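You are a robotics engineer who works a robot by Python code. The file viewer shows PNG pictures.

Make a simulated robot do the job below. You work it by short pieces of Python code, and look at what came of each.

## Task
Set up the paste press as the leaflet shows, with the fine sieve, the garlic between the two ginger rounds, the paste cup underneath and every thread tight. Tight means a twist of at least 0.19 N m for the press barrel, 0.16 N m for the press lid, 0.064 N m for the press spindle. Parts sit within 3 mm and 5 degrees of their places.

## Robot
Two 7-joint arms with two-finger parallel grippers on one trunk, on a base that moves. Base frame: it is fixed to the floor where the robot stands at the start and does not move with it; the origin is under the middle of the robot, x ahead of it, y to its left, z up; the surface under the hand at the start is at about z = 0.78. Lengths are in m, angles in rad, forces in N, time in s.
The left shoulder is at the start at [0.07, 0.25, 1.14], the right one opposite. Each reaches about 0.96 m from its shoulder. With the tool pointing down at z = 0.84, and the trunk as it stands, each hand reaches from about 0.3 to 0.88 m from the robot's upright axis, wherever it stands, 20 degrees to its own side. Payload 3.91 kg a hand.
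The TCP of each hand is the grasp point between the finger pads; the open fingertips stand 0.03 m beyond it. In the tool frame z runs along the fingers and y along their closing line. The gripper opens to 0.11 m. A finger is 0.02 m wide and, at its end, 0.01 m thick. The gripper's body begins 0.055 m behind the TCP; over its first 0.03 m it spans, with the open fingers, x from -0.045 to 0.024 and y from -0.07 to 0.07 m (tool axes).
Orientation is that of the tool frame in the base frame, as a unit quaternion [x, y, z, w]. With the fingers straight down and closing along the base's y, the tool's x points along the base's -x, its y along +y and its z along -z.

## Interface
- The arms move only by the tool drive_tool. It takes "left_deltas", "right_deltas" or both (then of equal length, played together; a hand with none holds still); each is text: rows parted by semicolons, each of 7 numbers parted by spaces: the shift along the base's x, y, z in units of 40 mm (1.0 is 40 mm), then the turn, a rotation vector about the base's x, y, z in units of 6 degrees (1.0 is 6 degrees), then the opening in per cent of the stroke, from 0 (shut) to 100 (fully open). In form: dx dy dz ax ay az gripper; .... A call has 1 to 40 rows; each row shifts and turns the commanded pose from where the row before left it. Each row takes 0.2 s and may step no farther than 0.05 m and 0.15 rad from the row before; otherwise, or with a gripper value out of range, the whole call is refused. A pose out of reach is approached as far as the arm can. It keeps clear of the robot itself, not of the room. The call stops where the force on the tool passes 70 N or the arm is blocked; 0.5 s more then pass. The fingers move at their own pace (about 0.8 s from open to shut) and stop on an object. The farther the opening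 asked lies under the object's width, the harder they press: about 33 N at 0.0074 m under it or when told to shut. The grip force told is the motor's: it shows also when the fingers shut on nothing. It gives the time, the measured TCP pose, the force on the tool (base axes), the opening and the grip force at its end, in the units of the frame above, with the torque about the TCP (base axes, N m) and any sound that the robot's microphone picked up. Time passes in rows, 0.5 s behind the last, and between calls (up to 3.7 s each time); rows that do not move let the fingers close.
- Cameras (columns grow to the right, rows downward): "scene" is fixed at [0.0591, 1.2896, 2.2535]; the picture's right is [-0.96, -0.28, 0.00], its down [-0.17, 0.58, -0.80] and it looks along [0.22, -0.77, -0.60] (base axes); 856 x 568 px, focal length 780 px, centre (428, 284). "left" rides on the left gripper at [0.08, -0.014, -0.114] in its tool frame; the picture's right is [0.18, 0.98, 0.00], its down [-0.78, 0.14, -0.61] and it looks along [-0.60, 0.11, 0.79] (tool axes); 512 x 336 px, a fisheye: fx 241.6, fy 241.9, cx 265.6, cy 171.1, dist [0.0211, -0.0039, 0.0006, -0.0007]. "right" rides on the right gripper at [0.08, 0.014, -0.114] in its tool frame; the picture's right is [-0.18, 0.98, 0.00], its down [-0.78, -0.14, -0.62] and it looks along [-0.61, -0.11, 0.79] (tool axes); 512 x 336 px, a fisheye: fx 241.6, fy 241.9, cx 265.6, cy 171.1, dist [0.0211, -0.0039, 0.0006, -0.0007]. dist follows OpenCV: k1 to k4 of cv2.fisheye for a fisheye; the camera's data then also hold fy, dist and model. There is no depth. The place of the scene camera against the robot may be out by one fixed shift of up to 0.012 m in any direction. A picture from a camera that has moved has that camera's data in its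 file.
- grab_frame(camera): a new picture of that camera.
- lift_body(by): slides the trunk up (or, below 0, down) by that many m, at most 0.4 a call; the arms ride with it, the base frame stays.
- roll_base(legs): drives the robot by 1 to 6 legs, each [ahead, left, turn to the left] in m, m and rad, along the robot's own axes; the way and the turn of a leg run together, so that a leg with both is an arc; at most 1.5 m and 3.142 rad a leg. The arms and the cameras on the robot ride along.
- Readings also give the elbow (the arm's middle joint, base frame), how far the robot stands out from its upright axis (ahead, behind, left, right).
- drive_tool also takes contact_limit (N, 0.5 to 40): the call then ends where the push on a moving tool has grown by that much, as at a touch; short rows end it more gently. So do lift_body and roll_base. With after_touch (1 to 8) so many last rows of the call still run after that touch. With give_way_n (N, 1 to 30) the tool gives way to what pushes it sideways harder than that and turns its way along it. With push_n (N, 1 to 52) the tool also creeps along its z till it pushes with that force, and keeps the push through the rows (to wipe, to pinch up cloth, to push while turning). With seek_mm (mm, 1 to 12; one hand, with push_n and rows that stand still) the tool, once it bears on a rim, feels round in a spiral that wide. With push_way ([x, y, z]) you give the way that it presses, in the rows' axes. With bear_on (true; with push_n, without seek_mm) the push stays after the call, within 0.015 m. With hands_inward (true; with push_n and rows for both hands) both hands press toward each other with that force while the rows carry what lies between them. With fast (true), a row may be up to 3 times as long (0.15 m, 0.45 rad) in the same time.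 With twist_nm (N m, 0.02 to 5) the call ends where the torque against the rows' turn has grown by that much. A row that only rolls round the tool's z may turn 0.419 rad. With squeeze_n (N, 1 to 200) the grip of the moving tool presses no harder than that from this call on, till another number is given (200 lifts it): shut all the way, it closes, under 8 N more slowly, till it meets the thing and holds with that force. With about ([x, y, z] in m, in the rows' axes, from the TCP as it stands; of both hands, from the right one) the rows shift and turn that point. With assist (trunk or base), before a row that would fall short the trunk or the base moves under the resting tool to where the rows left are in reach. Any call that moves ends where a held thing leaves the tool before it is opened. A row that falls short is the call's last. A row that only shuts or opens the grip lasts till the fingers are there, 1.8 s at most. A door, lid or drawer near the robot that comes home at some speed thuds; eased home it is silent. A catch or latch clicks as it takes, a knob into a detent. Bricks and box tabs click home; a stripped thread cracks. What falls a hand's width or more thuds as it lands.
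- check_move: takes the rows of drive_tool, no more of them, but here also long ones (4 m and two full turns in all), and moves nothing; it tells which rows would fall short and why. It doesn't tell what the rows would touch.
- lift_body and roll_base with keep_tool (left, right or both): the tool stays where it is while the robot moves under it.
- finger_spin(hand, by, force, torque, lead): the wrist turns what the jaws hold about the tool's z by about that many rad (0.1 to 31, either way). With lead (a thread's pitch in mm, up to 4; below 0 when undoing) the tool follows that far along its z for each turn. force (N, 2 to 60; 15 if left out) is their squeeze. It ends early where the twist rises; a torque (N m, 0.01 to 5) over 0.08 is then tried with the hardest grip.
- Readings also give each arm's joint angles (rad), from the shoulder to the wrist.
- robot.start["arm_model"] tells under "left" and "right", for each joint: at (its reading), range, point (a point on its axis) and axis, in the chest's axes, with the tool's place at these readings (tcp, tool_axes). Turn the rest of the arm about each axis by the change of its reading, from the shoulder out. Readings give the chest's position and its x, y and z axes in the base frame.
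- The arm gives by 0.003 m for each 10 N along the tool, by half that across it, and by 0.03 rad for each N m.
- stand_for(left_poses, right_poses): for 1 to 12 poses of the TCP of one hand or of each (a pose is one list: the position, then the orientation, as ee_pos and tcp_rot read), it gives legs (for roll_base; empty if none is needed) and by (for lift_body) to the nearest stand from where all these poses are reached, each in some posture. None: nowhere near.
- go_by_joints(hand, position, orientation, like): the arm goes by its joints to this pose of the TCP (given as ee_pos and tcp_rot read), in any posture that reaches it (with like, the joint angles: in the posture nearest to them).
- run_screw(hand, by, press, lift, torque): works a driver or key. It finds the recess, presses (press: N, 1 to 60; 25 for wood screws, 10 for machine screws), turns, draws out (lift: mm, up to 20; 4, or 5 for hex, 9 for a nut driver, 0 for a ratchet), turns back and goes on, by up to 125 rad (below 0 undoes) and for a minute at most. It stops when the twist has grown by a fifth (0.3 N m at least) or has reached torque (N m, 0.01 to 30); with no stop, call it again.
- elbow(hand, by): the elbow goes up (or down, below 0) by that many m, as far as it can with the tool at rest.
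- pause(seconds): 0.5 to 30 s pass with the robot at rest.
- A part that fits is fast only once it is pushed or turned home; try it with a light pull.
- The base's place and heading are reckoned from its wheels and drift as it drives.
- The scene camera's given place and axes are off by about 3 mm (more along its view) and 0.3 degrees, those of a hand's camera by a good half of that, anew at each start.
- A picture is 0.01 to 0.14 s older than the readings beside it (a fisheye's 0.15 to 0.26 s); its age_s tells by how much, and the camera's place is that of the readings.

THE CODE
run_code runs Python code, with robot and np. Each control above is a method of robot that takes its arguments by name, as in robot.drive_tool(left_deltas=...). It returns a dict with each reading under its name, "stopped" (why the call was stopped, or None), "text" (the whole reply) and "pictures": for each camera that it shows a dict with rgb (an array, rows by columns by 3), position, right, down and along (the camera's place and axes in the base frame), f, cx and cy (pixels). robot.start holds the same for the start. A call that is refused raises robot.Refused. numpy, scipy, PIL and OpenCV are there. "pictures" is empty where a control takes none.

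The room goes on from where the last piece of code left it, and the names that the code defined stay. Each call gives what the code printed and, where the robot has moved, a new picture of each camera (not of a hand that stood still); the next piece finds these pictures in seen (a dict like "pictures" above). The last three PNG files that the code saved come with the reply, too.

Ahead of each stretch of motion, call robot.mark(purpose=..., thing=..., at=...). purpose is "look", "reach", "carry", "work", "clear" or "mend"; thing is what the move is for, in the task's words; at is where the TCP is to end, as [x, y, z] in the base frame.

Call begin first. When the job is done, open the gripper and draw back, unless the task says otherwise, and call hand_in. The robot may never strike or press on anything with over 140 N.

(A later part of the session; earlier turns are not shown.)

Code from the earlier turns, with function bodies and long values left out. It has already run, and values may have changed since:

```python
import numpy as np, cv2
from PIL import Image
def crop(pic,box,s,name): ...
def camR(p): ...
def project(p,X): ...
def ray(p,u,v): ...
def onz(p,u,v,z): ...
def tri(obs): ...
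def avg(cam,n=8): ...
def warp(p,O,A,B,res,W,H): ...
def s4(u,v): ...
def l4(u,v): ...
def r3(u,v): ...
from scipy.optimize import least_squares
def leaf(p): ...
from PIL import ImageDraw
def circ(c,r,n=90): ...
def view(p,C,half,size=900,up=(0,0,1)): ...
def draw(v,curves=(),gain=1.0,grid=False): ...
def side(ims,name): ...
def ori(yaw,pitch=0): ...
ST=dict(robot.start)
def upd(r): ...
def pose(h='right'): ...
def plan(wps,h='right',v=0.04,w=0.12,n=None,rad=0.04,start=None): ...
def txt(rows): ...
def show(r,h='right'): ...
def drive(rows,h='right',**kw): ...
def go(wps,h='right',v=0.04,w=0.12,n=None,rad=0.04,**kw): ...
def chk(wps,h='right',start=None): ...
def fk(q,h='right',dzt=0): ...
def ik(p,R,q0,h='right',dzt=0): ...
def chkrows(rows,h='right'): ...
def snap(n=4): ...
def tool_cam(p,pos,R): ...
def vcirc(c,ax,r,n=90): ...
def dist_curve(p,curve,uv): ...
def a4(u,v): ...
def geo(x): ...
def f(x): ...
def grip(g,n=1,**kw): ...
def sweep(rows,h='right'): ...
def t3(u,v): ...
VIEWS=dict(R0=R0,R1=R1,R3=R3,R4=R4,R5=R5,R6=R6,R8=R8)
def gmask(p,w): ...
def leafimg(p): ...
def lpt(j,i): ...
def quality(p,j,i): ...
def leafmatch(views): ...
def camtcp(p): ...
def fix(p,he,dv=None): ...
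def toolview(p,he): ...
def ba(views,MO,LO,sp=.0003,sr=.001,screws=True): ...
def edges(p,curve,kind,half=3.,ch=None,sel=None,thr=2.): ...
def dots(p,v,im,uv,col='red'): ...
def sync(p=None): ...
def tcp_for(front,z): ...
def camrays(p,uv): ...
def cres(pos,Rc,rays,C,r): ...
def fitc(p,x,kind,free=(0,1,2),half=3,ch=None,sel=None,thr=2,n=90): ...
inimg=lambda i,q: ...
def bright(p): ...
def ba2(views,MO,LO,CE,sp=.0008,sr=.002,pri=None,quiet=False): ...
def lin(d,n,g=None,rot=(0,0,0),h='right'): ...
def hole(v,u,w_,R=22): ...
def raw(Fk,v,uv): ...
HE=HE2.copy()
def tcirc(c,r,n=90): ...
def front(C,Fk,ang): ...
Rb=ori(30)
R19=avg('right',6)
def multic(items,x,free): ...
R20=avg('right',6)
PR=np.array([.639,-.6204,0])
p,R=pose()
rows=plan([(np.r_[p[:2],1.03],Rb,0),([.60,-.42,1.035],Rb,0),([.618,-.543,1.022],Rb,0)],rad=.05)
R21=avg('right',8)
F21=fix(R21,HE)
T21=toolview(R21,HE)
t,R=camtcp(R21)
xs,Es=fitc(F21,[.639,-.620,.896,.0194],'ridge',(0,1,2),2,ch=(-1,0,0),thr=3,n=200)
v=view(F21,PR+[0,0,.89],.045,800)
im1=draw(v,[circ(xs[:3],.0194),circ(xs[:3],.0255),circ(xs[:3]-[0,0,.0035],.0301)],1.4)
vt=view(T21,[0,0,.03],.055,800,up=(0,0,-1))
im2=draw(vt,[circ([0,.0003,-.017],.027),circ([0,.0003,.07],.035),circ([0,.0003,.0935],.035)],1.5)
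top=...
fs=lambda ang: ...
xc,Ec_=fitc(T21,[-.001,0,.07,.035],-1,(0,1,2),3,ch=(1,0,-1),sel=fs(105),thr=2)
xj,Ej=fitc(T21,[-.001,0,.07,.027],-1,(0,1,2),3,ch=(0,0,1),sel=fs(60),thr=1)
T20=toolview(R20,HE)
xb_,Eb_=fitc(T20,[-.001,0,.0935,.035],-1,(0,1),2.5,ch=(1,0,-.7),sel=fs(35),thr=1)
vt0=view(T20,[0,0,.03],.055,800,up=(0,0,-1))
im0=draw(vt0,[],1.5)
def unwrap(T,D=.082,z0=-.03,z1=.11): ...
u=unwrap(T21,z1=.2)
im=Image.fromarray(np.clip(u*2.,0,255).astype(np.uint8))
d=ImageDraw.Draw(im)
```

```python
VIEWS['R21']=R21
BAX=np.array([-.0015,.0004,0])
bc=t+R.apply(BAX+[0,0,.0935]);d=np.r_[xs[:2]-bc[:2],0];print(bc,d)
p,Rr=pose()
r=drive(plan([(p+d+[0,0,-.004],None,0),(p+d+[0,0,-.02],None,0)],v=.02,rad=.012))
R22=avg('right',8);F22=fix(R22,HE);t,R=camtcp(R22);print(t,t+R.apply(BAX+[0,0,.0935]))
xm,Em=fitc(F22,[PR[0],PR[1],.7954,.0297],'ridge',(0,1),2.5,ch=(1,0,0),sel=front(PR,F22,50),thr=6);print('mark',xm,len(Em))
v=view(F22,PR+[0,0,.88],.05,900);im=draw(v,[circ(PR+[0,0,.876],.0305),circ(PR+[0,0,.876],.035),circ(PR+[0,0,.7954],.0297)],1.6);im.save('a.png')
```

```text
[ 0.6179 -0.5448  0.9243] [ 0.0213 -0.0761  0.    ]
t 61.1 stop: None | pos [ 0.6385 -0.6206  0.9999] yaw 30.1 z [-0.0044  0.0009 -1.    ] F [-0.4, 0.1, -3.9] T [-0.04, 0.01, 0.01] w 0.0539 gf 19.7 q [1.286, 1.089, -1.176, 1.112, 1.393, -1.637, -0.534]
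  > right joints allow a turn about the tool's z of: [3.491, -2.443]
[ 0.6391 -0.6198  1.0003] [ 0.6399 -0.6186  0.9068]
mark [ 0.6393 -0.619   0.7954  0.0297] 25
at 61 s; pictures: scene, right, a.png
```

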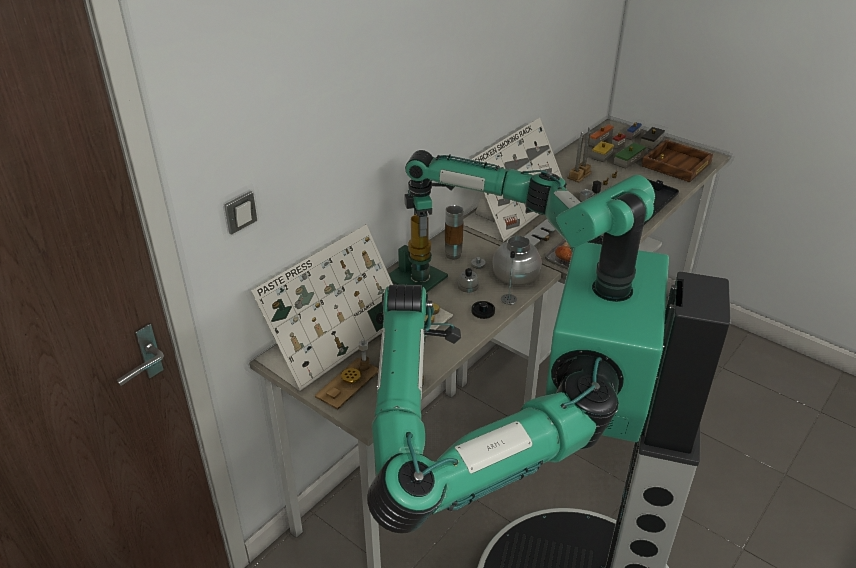

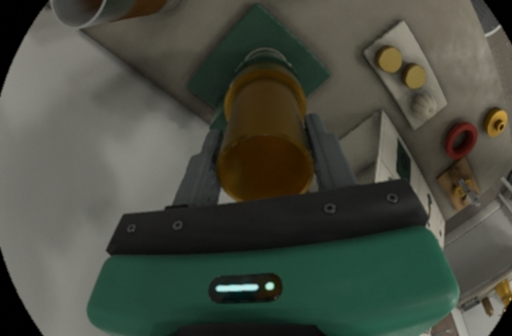

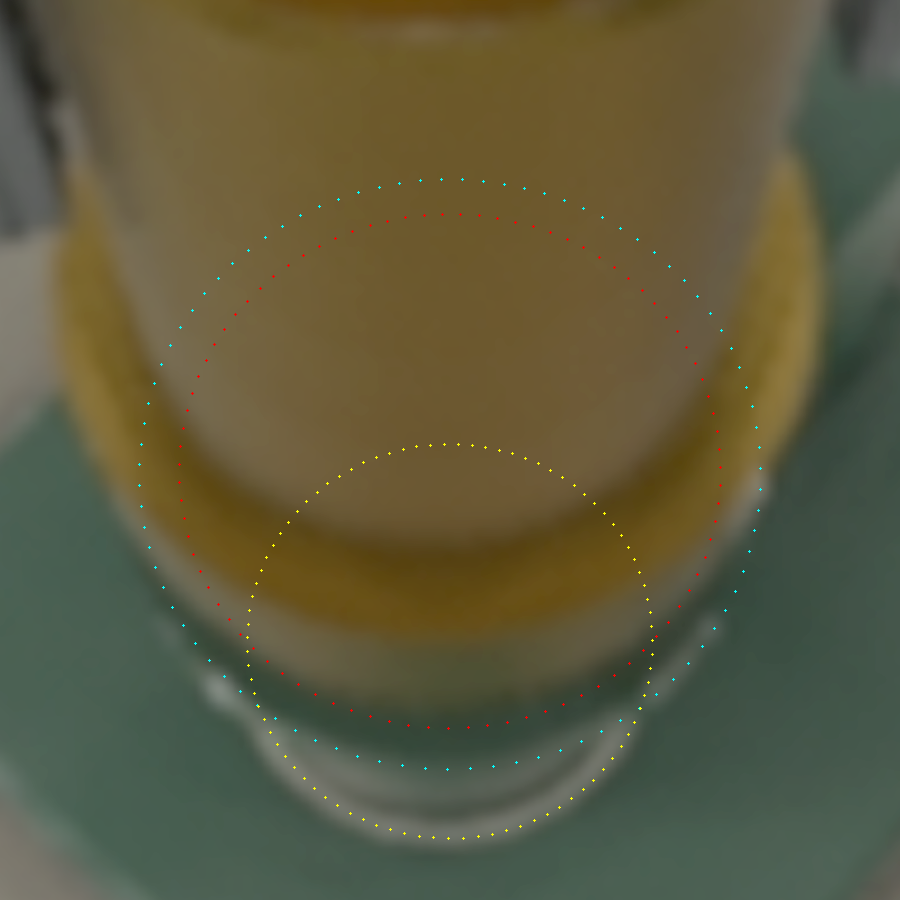

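```python
rows=np.r_[lin([-.0003,-.0002,-.008],2),lin([0,0,-.027],18)]
r=drive(rows,contact_limit=5)
R23=avg('right',6);F23=fix(R23,HE);t,R=camtcp(R23);print(t,t+R.apply(BAX+[0,0,.0935]))
xm,Em=fitc(F23,[PR[0],PR[1],.7954,.0297],'ridge',(0,1),2.5,ch=(1,0,0),sel=front(PR,F23,50),thr=6);print('mark',xm,len(Em))
S23=avg('scene',4)
v=view(F23,PR+[0,0,.88],.05,800);side([draw(v,[circ(PR+[0,0,.876],.035),circ(PR+[0,0,.7954],.0297)],1.6),draw(view(S23,PR+[0,0,.90],.09,800),[],1.3)],'a.png')
```

```text
t 62.9 stop: stopped in row 6 (right hand): the force on the tool changed by as much as was asked; the commanded pose now lies on the row's line, as far along as the tool got | pos [ 0.6383 -0.6224  0.9878] yaw 29.9 z [-0.0019 -0.0005 -1.    ] F [0.3, -4.0, -5.7] T [-0.45, -0.2, -0.02] w 0.0541 gf 18.6 q [1.264, 1.089, -1.175, 1.11, 1.388, -1.614, -0.536]
  > right joints allow a turn about the tool's z of: [3.491, -2.443]
  > stopped in row 6 (right hand): the force on the tool changed by as much as was asked; the commanded pose now lies on the row's line, as far along as the tool got
[ 0.6364 -0.6228  0.9871] [ 0.6373 -0.6219  0.8936]
mark [ 0.6375 -0.6218  0.7954  0.0297] 25
at 63 s; pictures: scene, right, a.png
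```

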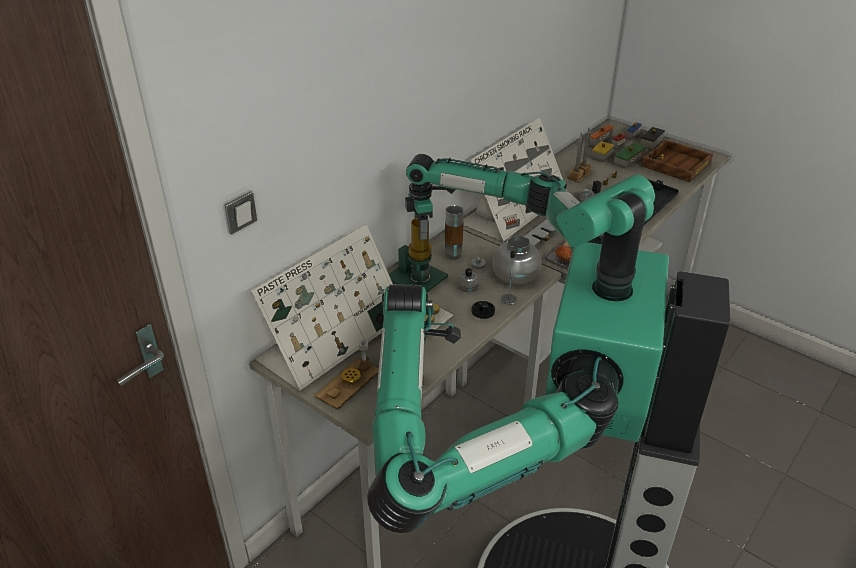

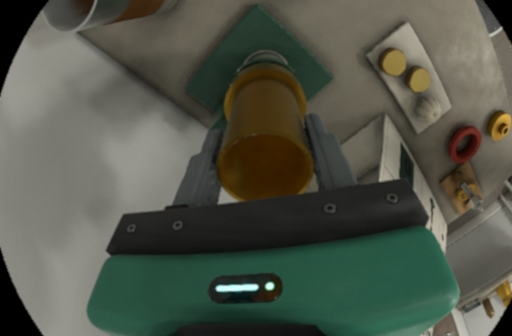

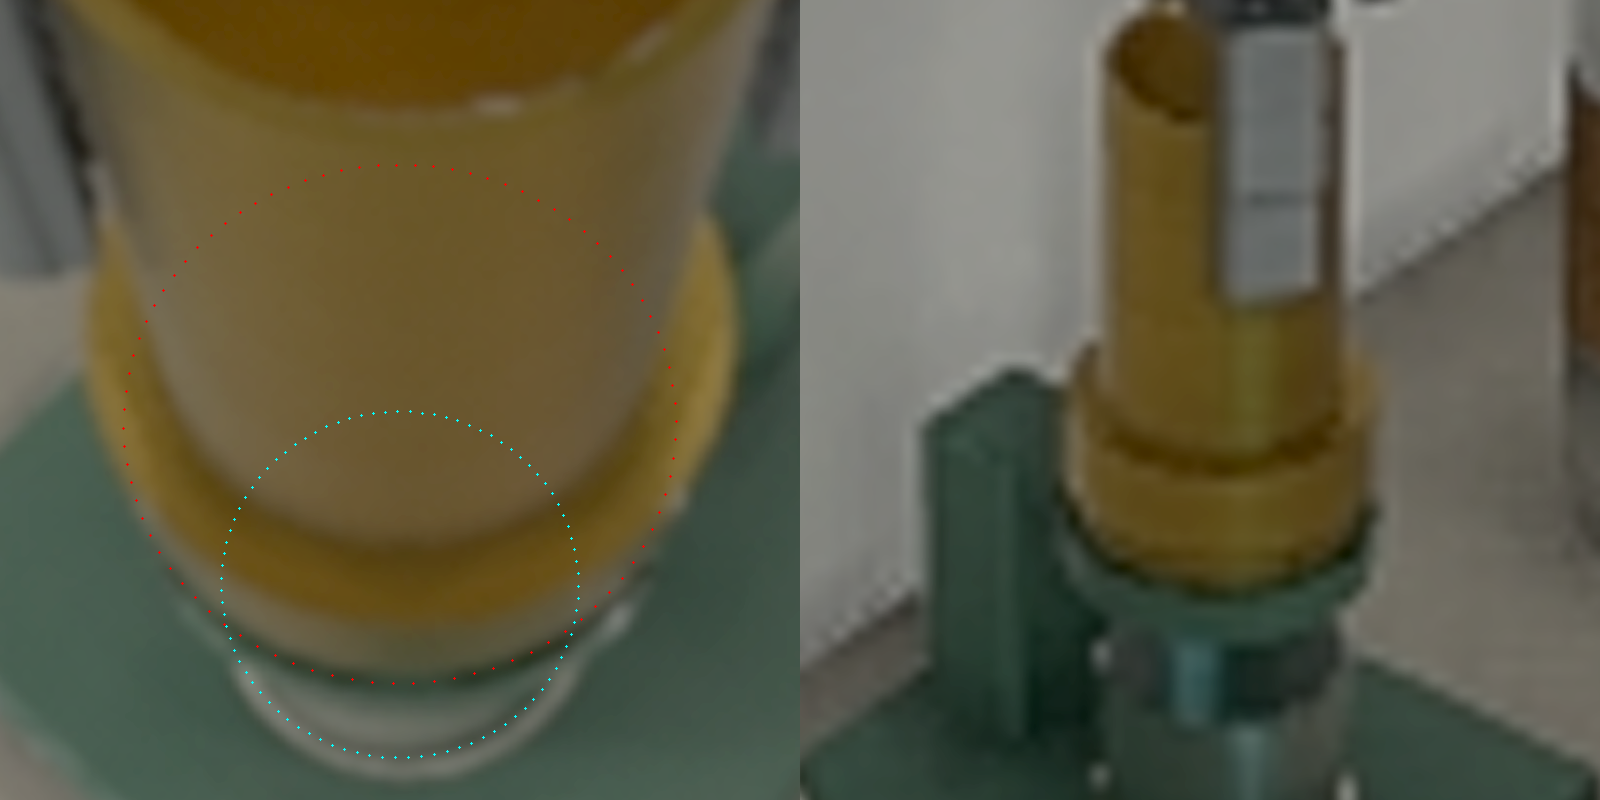

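```python
r=drive(np.r_[lin([.0002,-.0009,-.0005],1),lin([0,0,-.008],10)],contact_limit=7)
R24=avg('right',6);F24=fix(R24,HE);t,R=camtcp(R24);print(t,t+R.apply(BAX+[0,0,.0935]))
T24=toolview(R24,HE);xc,Ec_=fitc(T24,[-.001,0,.07,.035],-1,(0,1,2),3,ch=(1,0,-1),sel=fs(105),thr=2);print('collar top',xc,len(Ec_))
```

```text
t 64.8 stop: stopped in row 7 (right hand): the force on the tool changed by as much as was asked; the commanded pose now lies on the row's line, as far along as the tool got | pos [ 0.6384 -0.6224  0.9879] yaw 29.9 z [-0.0039 -0.001  -1.    ] F [0.5, -2.2, -2.6] T [0.14, 0.0, 0.0] w 0.0541 gf 19.1 q [1.264, 1.089, -1.173, 1.108, 1.388, -1.614, -0.536]
  > right joints allow a turn about the tool's z of: [3.491, -2.443]
  > stopped in row 7 (right hand): the force on the tool changed by as much as was asked; the commanded pose now lies on the row's line, as far along as the tool got
[ 0.6363 -0.6227  0.9872] [ 0.6372 -0.6219  0.8937]
collar top [-0.0011  0.0003  0.0727  0.035 ] 52
at 65 s; pictures: scene
```

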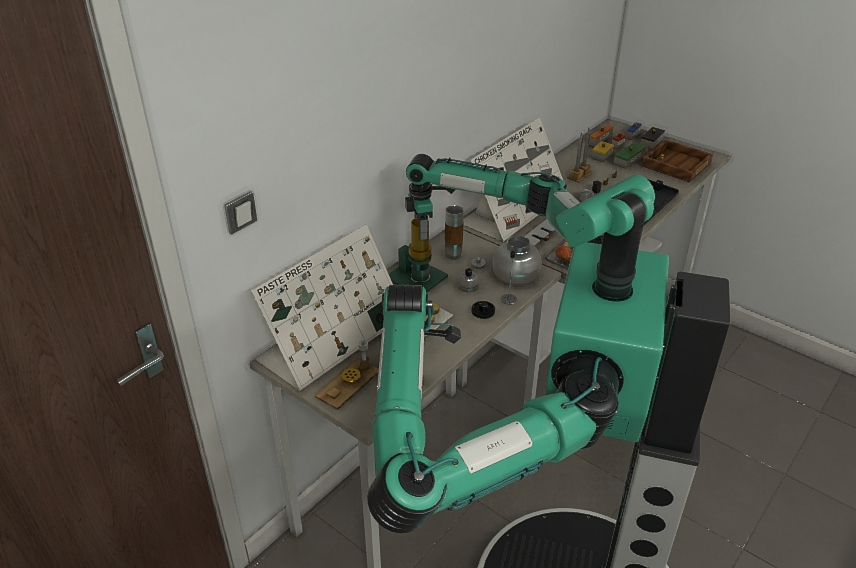

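```python
robot.mark(purpose='work',thing='press barrel',at=[.638,-.621,.985])
p,R=pose();ab=R.apply([-.0012,.0003,0]).tolist()
def turn(total,step,g=0):
    n_=int(np.ceil(abs(total)/step));return np.array([[0,0,0,0,0,-np.degrees(total/n_)/6,g]]*n_,float)
rows=np.r_[turn(.07,.1),turn(3.08,.14),turn(.07,.1)]
r=drive(rows,about=ab,push_n=3,twist_nm=.15)
R25=avg('right',6);F25=fix(R25,HE);t,R=camtcp(R25);print(t)
S25=avg('scene',4)
side([draw(view(S23,PR+[0,0,.88],.12,800),[],1.3),draw(view(S25,PR+[0,0,.88],.12,800),[],1.3)],'a.png')
```

```text
t 70.0 stop: None | pos [ 0.6429 -0.6202  0.9869] yaw -154.9 z [ 0.0039  0.0009 -1.    ] F [10.0, -4.1, -3.2] T [0.24, 0.17, 0.06] w 0.0541 gf 18.8 q [1.108, 1.038, -0.887, 1.107, 1.239, -1.7, 2.669]
  > right joints allow a turn about the tool's z of: [0.349, -5.585]
[ 0.6418 -0.6192  0.9853]
at 70 s; pictures: scene, right, a.png
```

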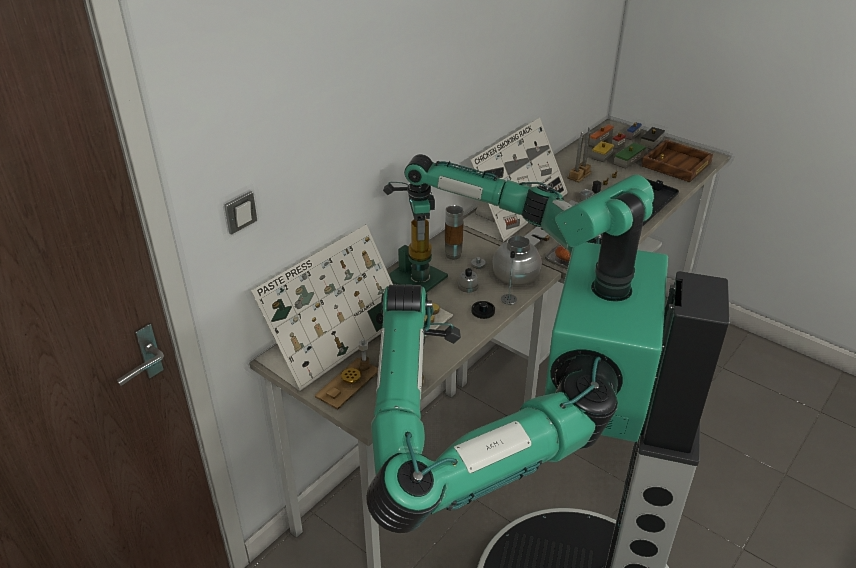

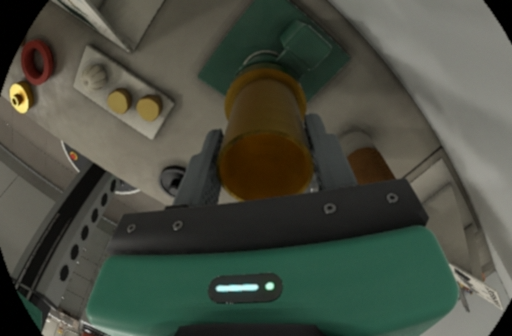

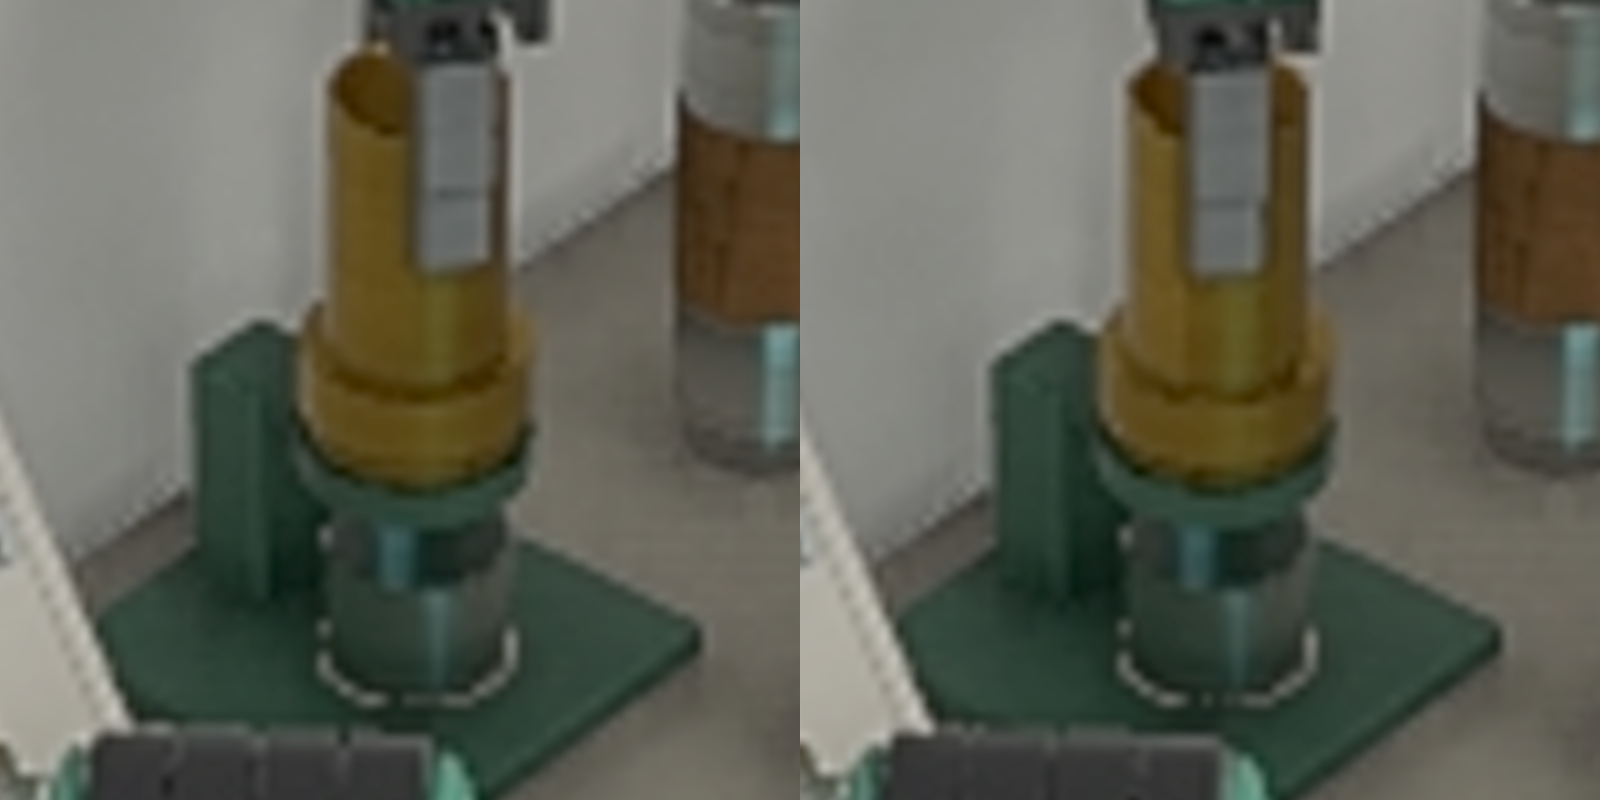

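```python
print(ST['stands out'])
VIEWS['R23']=R23;VIEWS['R25']=R25
def barrel_in_tool(pic,z0=.0724):
    T=toolview(pic,HE);xc,E=fitc(T,[-.001,0,z0,.035],-1,(0,1,2),4,ch=(1,0,-1),sel=fs(105),thr=2);return xc,len(E)
print(barrel_in_tool(R25))
def wind(total,g,shift=(0,0,0),step=.4):
    n_=int(np.ceil(abs(total)/step))+1;k=np.ones(n_);k[0]=k[-1]=.5;k/=k.sum()
    rows=np.array([[0,0,0,0,0,-np.degrees(total*x)/6,g] for x in k],float);return rows
rows=np.r_[lin([0,0,0],1,66),lin([.0006,-.0017,-.001],1,66),wind(-4.6,66)]
r=drive(rows)
R26=avg('right',6);print(barrel_in_tool(R26),camtcp(R26)[0],ST['stands out'])
T=toolview(R26,HE);vt=view(T,[0,0,.03],.06,800,up=(0,0,-1))
draw(vt,[circ([0,.0003,-.015],.027),circ([0,.0003,.0724],.035)],1.5).save('a.png')
```

```text
[0.746, 0.29, 0.637, 0.681]
(array([-0.0013,  0.0005,  0.0751,  0.035 ]), 52)
t 74.9 stop: None | pos [ 0.6405 -0.6216  0.9852] yaw 108.8 z [-0.0044  0.0007 -1.    ] F [0.9, -0.3, 0.2] T [-0.02, 0.01, -0.01] w 0.0721 gf 0.0 q [1.243, 1.072, -1.133, 1.091, 1.367, -1.632, -1.922]
  > right joints allow a turn about the tool's z of: [4.887, -1.047]
(array([0.0017, 0.0006, 0.0733, 0.035 ]), 52) [ 0.6407 -0.6212  0.9839] [0.703, 0.29, 0.637, 0.726]
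at 75 s; pictures: scene, right, a.png
```

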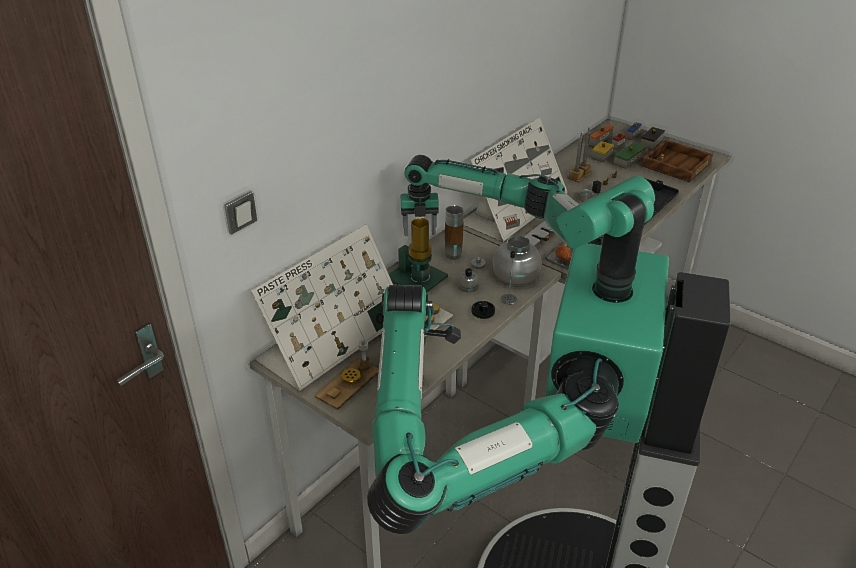

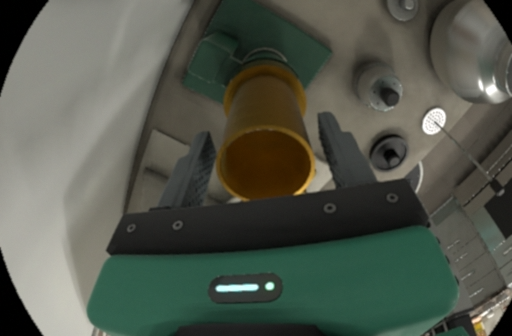

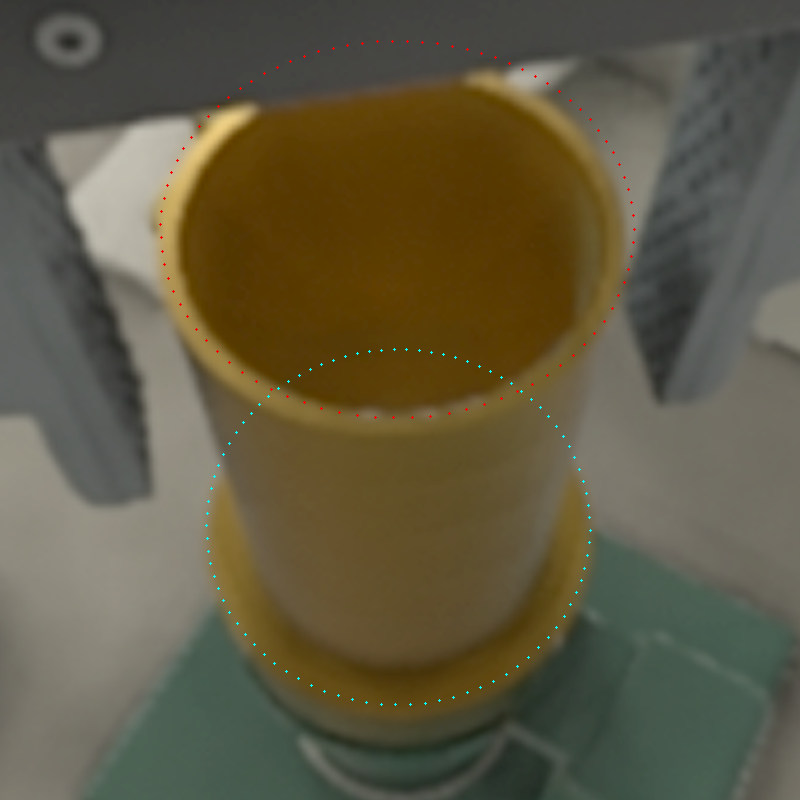

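```python
r=grip(0,squeeze_n=9)
rows=np.r_[turn(.1,.1),turn(4.6,.2),turn(.1,.1)]
r=drive(rows,push_n=2,twist_nm=.12)
R27=avg('right',6);print(barrel_in_tool(R27),camtcp(R27)[0])
```

```text
t 76.7 stop: None | pos [ 0.6398 -0.6219  0.9851] yaw 108.7 z [-0.0005  0.0028 -1.    ] F [-3.3, -0.3, 2.3] T [0.02, -0.05, -0.02] w 0.0535 gf 7.8 q [1.241, 1.073, -1.131, 1.093, 1.367, -1.628, -1.92]
  > right joints allow a turn about the tool's z of: [4.887, -1.047]
t 82.1 stop: None | pos [ 0.641  -0.6211  0.9837] yaw -166.1 z [-0.0037 -0.0025 -1.    ] F [-2.9, 0.1, 2.9] T [-0.06, -0.01, 0.03] w 0.053 gf 7.3 q [1.002, 0.974, -0.656, 1.093, 1.091, -1.784, 2.82]
  > right joints allow a turn about the tool's z of: [0.175, -5.76]
(array([0.0016, 0.0005, 0.0735, 0.035 ]), 52) [ 0.639  -0.6208  0.9832]
at 82 s; pictures: scene, right
```

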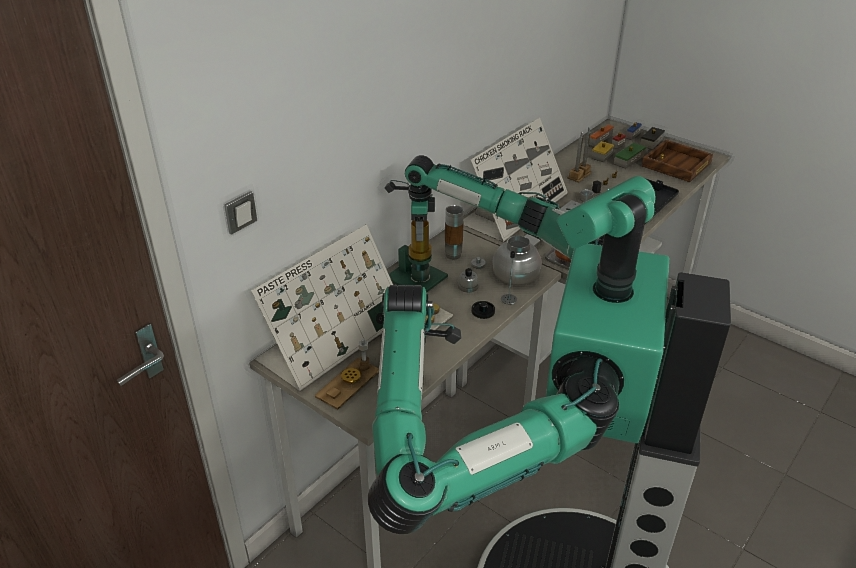

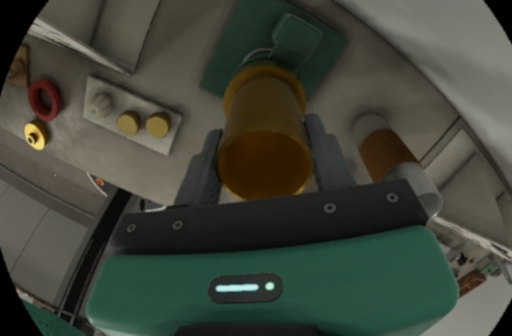

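```python
def stroke(back,fwd,gopen,sq,step=.2,shift=(0,0,0),tw=.12,push=2):
    rows=np.r_[lin(shift,1,gopen),wind(-back,gopen)]
    r=drive(rows)
    r=grip(0,squeeze_n=sq)
    r=drive(np.r_[turn(step/2,1),turn(fwd-step,step),turn(step/2,1)],push_n=push,twist_nm=tw);return r
r=stroke(4.9,4.7,60,9,shift=(-.0007,0,0))
R28=avg('right',6);print(barrel_in_tool(R28),camtcp(R28)[0])
S28=avg('scene',4)
side([draw(view(q,PR+[0,0,.88],.06,600),[],1.3) for q in (S23,S25,S28)],'a.png')
```

```text
t 86.4 stop: None | pos [ 0.6404 -0.6209  0.9832] yaw 114.9 z [-0.0022 -0.0034 -1.    ] F [0.2, 0.4, -0.1] T [0.03, 0.0, 0.01] w 0.0663 gf 0.1 q [1.159, 1.056, -1.0, 1.096, 1.295, -1.662, -2.035]
  > right joints allow a turn about the tool's z of: [5.061, -0.873]
t 88.1 stop: None | pos [ 0.6404 -0.6207  0.9832] yaw 114.6 z [-0.0006  0.0028 -1.    ] F [-0.4, 0.8, 1.4] T [0.05, -0.1, 0.0] w 0.0543 gf 8.6 q [1.157, 1.054, -0.997, 1.093, 1.299, -1.66, -2.032]
  > right joints allow a turn about the tool's z of: [5.061, -0.873]
t 93.5 stop: None | pos [ 0.6393 -0.6214  0.9802] yaw -154.8 z [-0.002  -0.0004 -1.    ] F [0.7, 0.5, 0.4] T [0.0, -0.04, 0.04] w 0.0543 gf 8.9 q [0.92, 0.909, -0.463, 1.094, 0.949, -1.845, 2.58]
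  > right joints allow a turn about the tool's z of: [0.524, -5.585]
(array([0.0016, 0.0005, 0.0723, 0.035 ]), 52) [ 0.6401 -0.6207  0.9788]
at 94 s; pictures: scene, right, a.png
```

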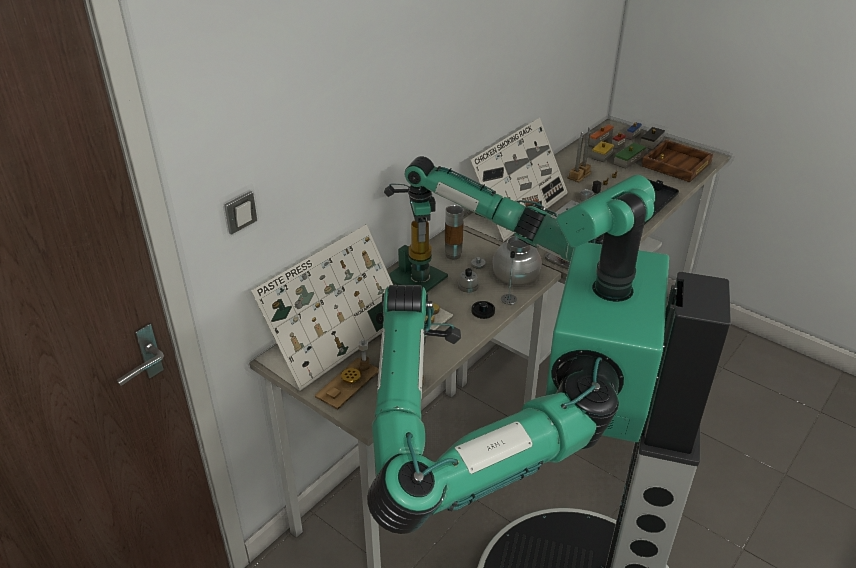

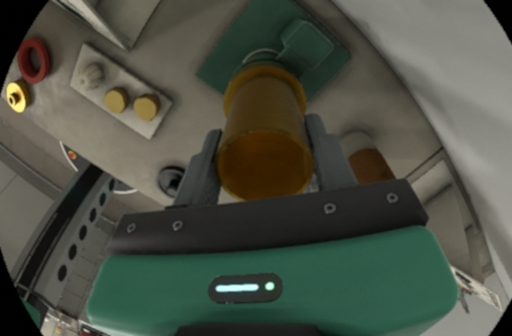

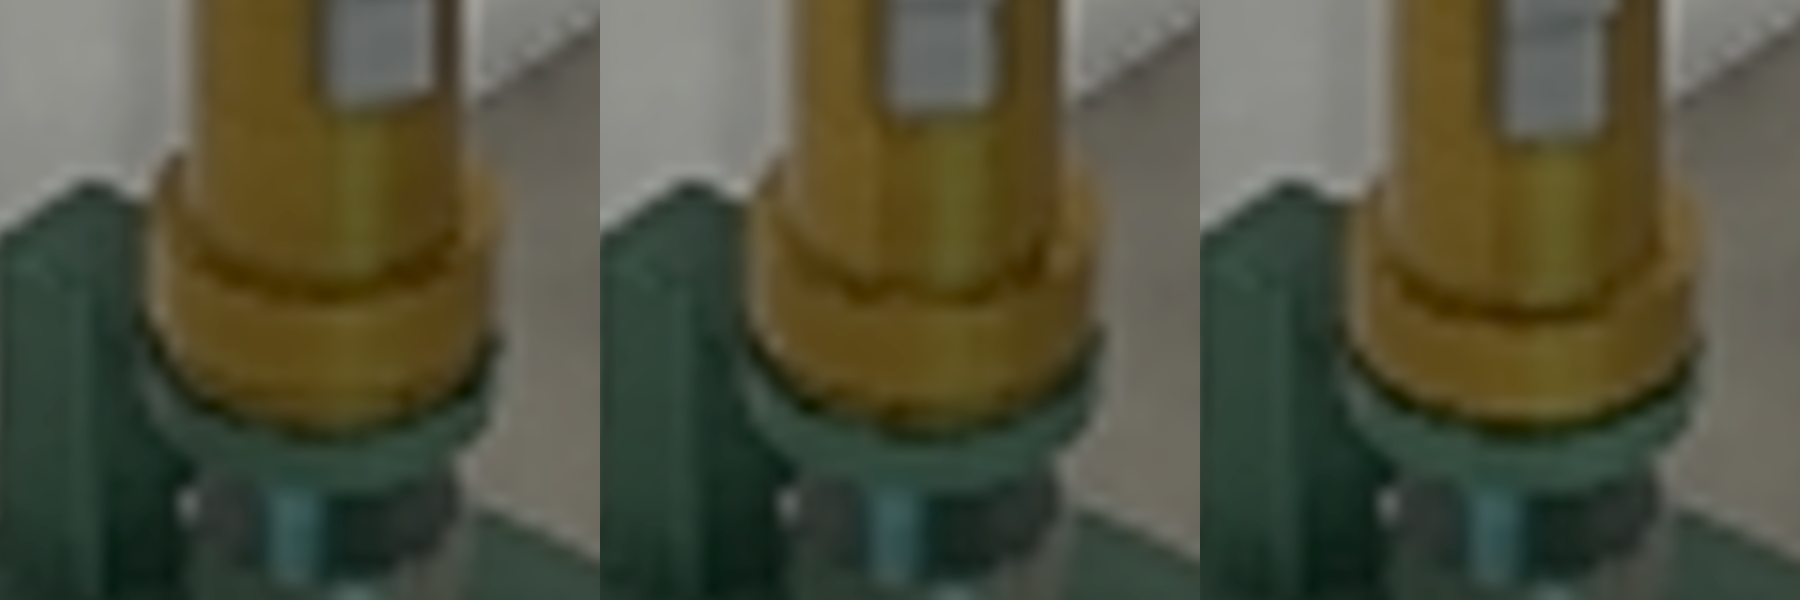

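```python
r=stroke(4.9,4.5,60,9)
R29=avg('right',6);print(barrel_in_tool(R29),camtcp(R29)[0])
```

```text
t 97.2 stop: None | pos [ 0.6409 -0.6216  0.9787] yaw 126.3 z [-0.0036 -0.0027 -1.    ] F [-0.8, 0.2, -0.5] T [0.02, 0.02, -0.02] w 0.0664 gf 0.0 q [1.121, 1.042, -0.927, 1.093, 1.255, -1.682, -2.243]
  > right joints allow a turn about the tool's z of: [5.411, -0.698]
t 98.6 stop: None | pos [ 0.6408 -0.6217  0.9795] yaw 126.4 z [-0.0036  0.0018 -1.    ] F [1.0, -2.3, 1.5] T [0.0, -0.06, -0.02] w 0.0534 gf 7.1 q [1.122, 1.038, -0.925, 1.087, 1.257, -1.686, -2.246]
  > right joints allow a turn about the tool's z of: [5.411, -0.698]
t 103.8 stop: None | pos [ 0.6405 -0.6209  0.9763] yaw -131.7 z [ 0.  0. -1.] F [0.3, 0.6, 0.9] T [-0.03, -0.01, -0.01] w 0.0532 gf 6.6 q [0.895, 0.876, -0.379, 1.096, 0.881, -1.874, 2.152]
  > right joints allow a turn about the tool's z of: [1.047, -5.236]
(array([0.001 , 0.0006, 0.0722, 0.035 ]), 52) [ 0.6394 -0.6217  0.9768]
at 104 s; pictures: scene, right
```

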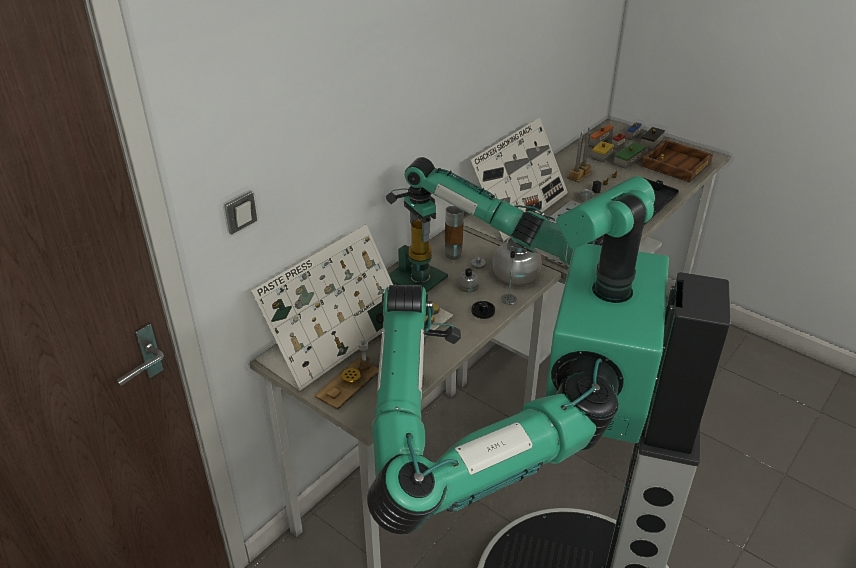

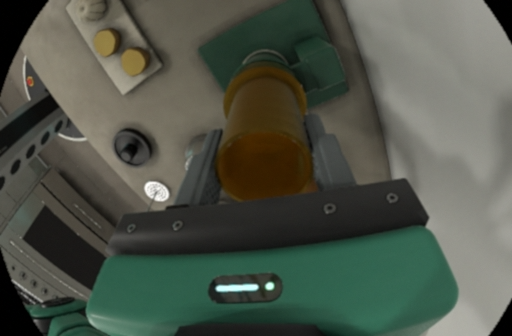

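```python
print(ST['right_elbow'])
r=stroke(4.5,4.4,60,9,step=.16)
R30=avg('right',6);print(barrel_in_tool(R30),camtcp(R30)[0],ST['right_elbow'])
```

```text
[0.2847, -0.5518, 1.0704]
t 107.3 stop: None | pos [ 0.6419 -0.6199  0.9761] yaw 126.4 z [-0.0045  0.     -1.    ] F [0.8, -0.5, -0.1] T [-0.02, -0.03, 0.0] w 0.0662 gf 0.1 q [1.077, 1.019, -0.838, 1.087, 1.203, -1.712, -2.255]
  > right joints allow a turn about the tool's z of: [5.411, -0.698]
t 108.5 stop: None | pos [ 0.6407 -0.6229  0.9754] yaw 126.4 z [-0.0045  0.0045 -1.    ] F [-0.8, 1.7, -0.1] T [0.04, -0.12, 0.01] w 0.0545 gf 9.3 q [1.075, 1.019, -0.836, 1.086, 1.206, -1.712, -2.258]
  > right joints allow a turn about the tool's z of: [5.411, -0.698]
t 111.1 stop: stopped in row 11 (right hand): the torque grew by the amount asked; the commanded pose is now the measured one | pos [ 0.6394 -0.6212  0.9756] yaw 49.0 z [ 0.  0. -1.] F [-0.3, 0.3, 1.3] T [0.06, 0.01, -0.15] w 0.0545 gf 8.5 q [1.002, 0.988, -0.689, 1.094, 1.119, -1.754, -0.927]
  > right joints allow a turn about the tool's z of: [4.189, -2.094]
  > stopped in row 11 (right hand): the torque grew by the amount asked; the commanded pose is now the measured one
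(array([0.0016, 0.0005, 0.0692, 0.035 ]), 49) [ 0.6395 -0.6208  0.9738] [0.2723, -0.577, 1.1058]
at 111 s; pictures: scene, right
```

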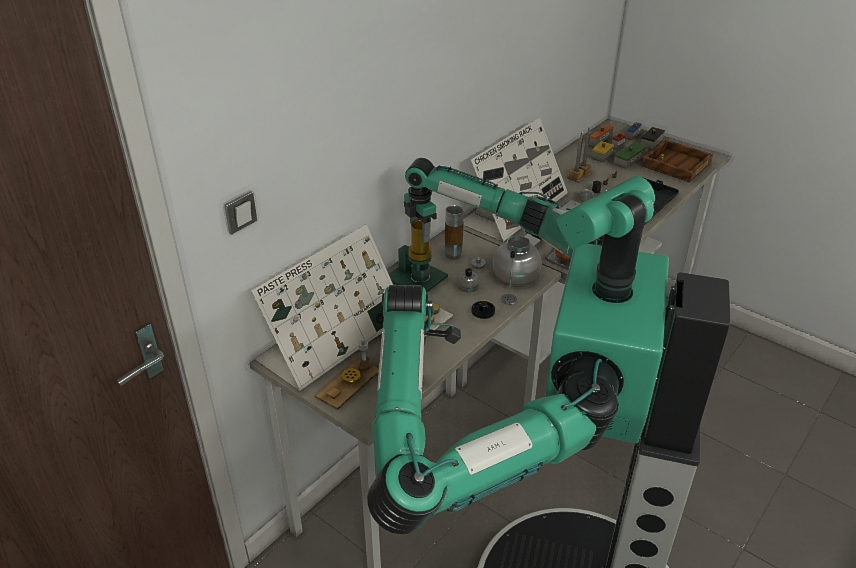

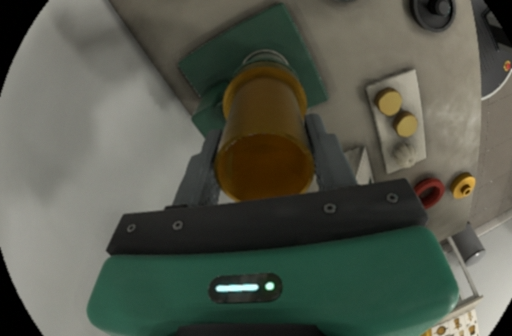

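```python
def yawof(R): M=R.as_matrix();return np.degrees(np.arctan2(-M[0,1],M[1,1]))
def nudge(a,quiet=True,**kw):
    r=upd(robot.drive_tool(right_deltas=txt(turn(a,.02)),**kw))
    extra=[l for l in r['text'].split('\n') if not l.startswith(('left','right','clock','trunk','robot x','stands out','chest'))]
    print('yaw %.2f q7 %.3f T'%(yawof(pose()[1]),ST['right_joint angles'][6]),ST['right_ft_torque'],'F',ST['right_wrist_force'],r['stopped'],extra);return ST['right_ft_torque'][2]
T_=nudge(.02)
T_=nudge(.02)
```

```text
yaw 48.52 q7 -0.918 T [-0.01, -0.14, 0.21] F [-0.1, 0.1, 1.2] None []
yaw 47.18 q7 -0.895 T [0.04, 0.1, 0.13] F [0.2, 0.3, 0.8] None []
at 112 s; pictures: scene
```

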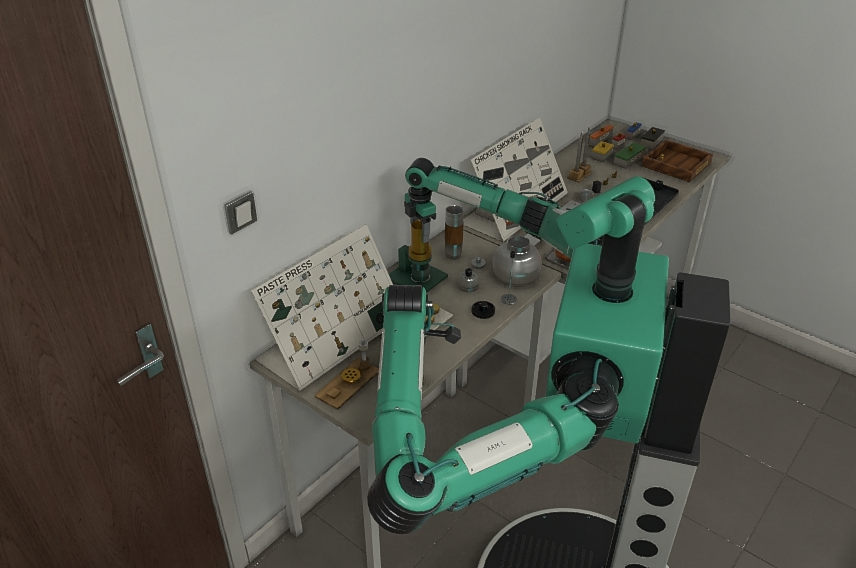

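```python
r=drive(np.r_[lin([0,0,0],2),turn(.6,.025)],squeeze_n=15,twist_nm=.16)
```

```text
t 117.1 stop: stopped in row 15 (right hand): the torque grew by the amount asked; the commanded pose is now the measured one | pos [ 0.639  -0.6214  0.9756] yaw 29.3 z [ 0.0005 -0.0019 -1.    ] F [0.2, 1.2, 0.1] T [-0.07, -0.03, -0.34] w 0.0533 gf 14.8 q [0.984, 0.976, -0.649, 1.098, 1.091, -1.77, -0.592]
  > right joints allow a turn about the tool's z of: [3.84, -2.443]
  > stopped in row 15 (right hand): the torque grew by the amount asked; the commanded pose is now the measured one
at 117 s; pictures: scene, right
```

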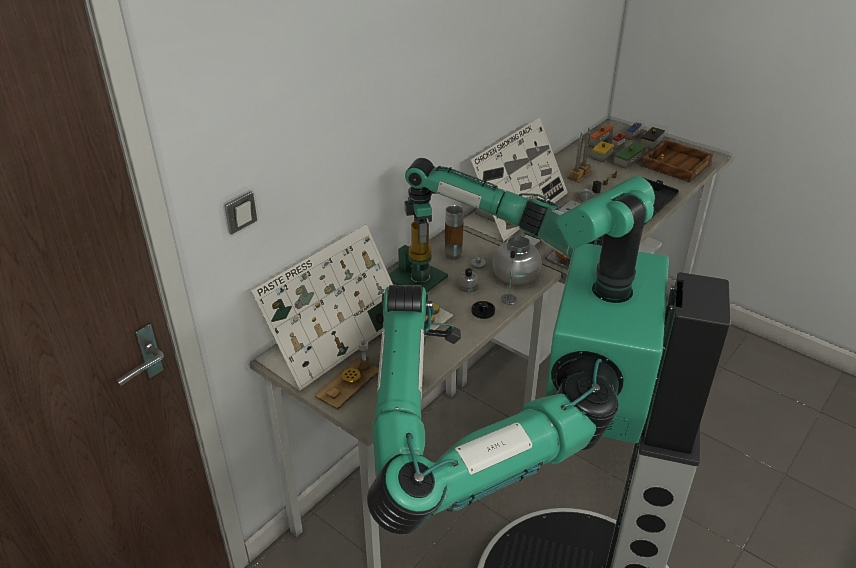

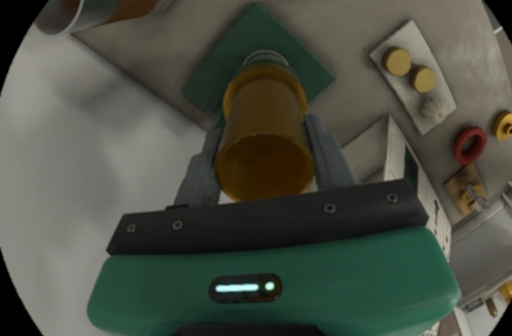

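```python
T_=nudge(.022)
R31=avg('right',6);print(barrel_in_tool(R31),camtcp(R31)[0])
S31=avg('scene',4)
side([draw(view(q,PR+[0,0,.86],.12,800),[],1.3) for q in (S23,S31)],'a.png')
```

```text
yaw 29.32 q7 -0.590 T [-0.05, -0.08, 0.23] F [-0.9, 1.0, -1.5] None []
(array([0.001 , 0.0005, 0.0692, 0.035 ]), 48) [ 0.6394 -0.6204  0.9738]
at 118 s; pictures: scene, a.png
```

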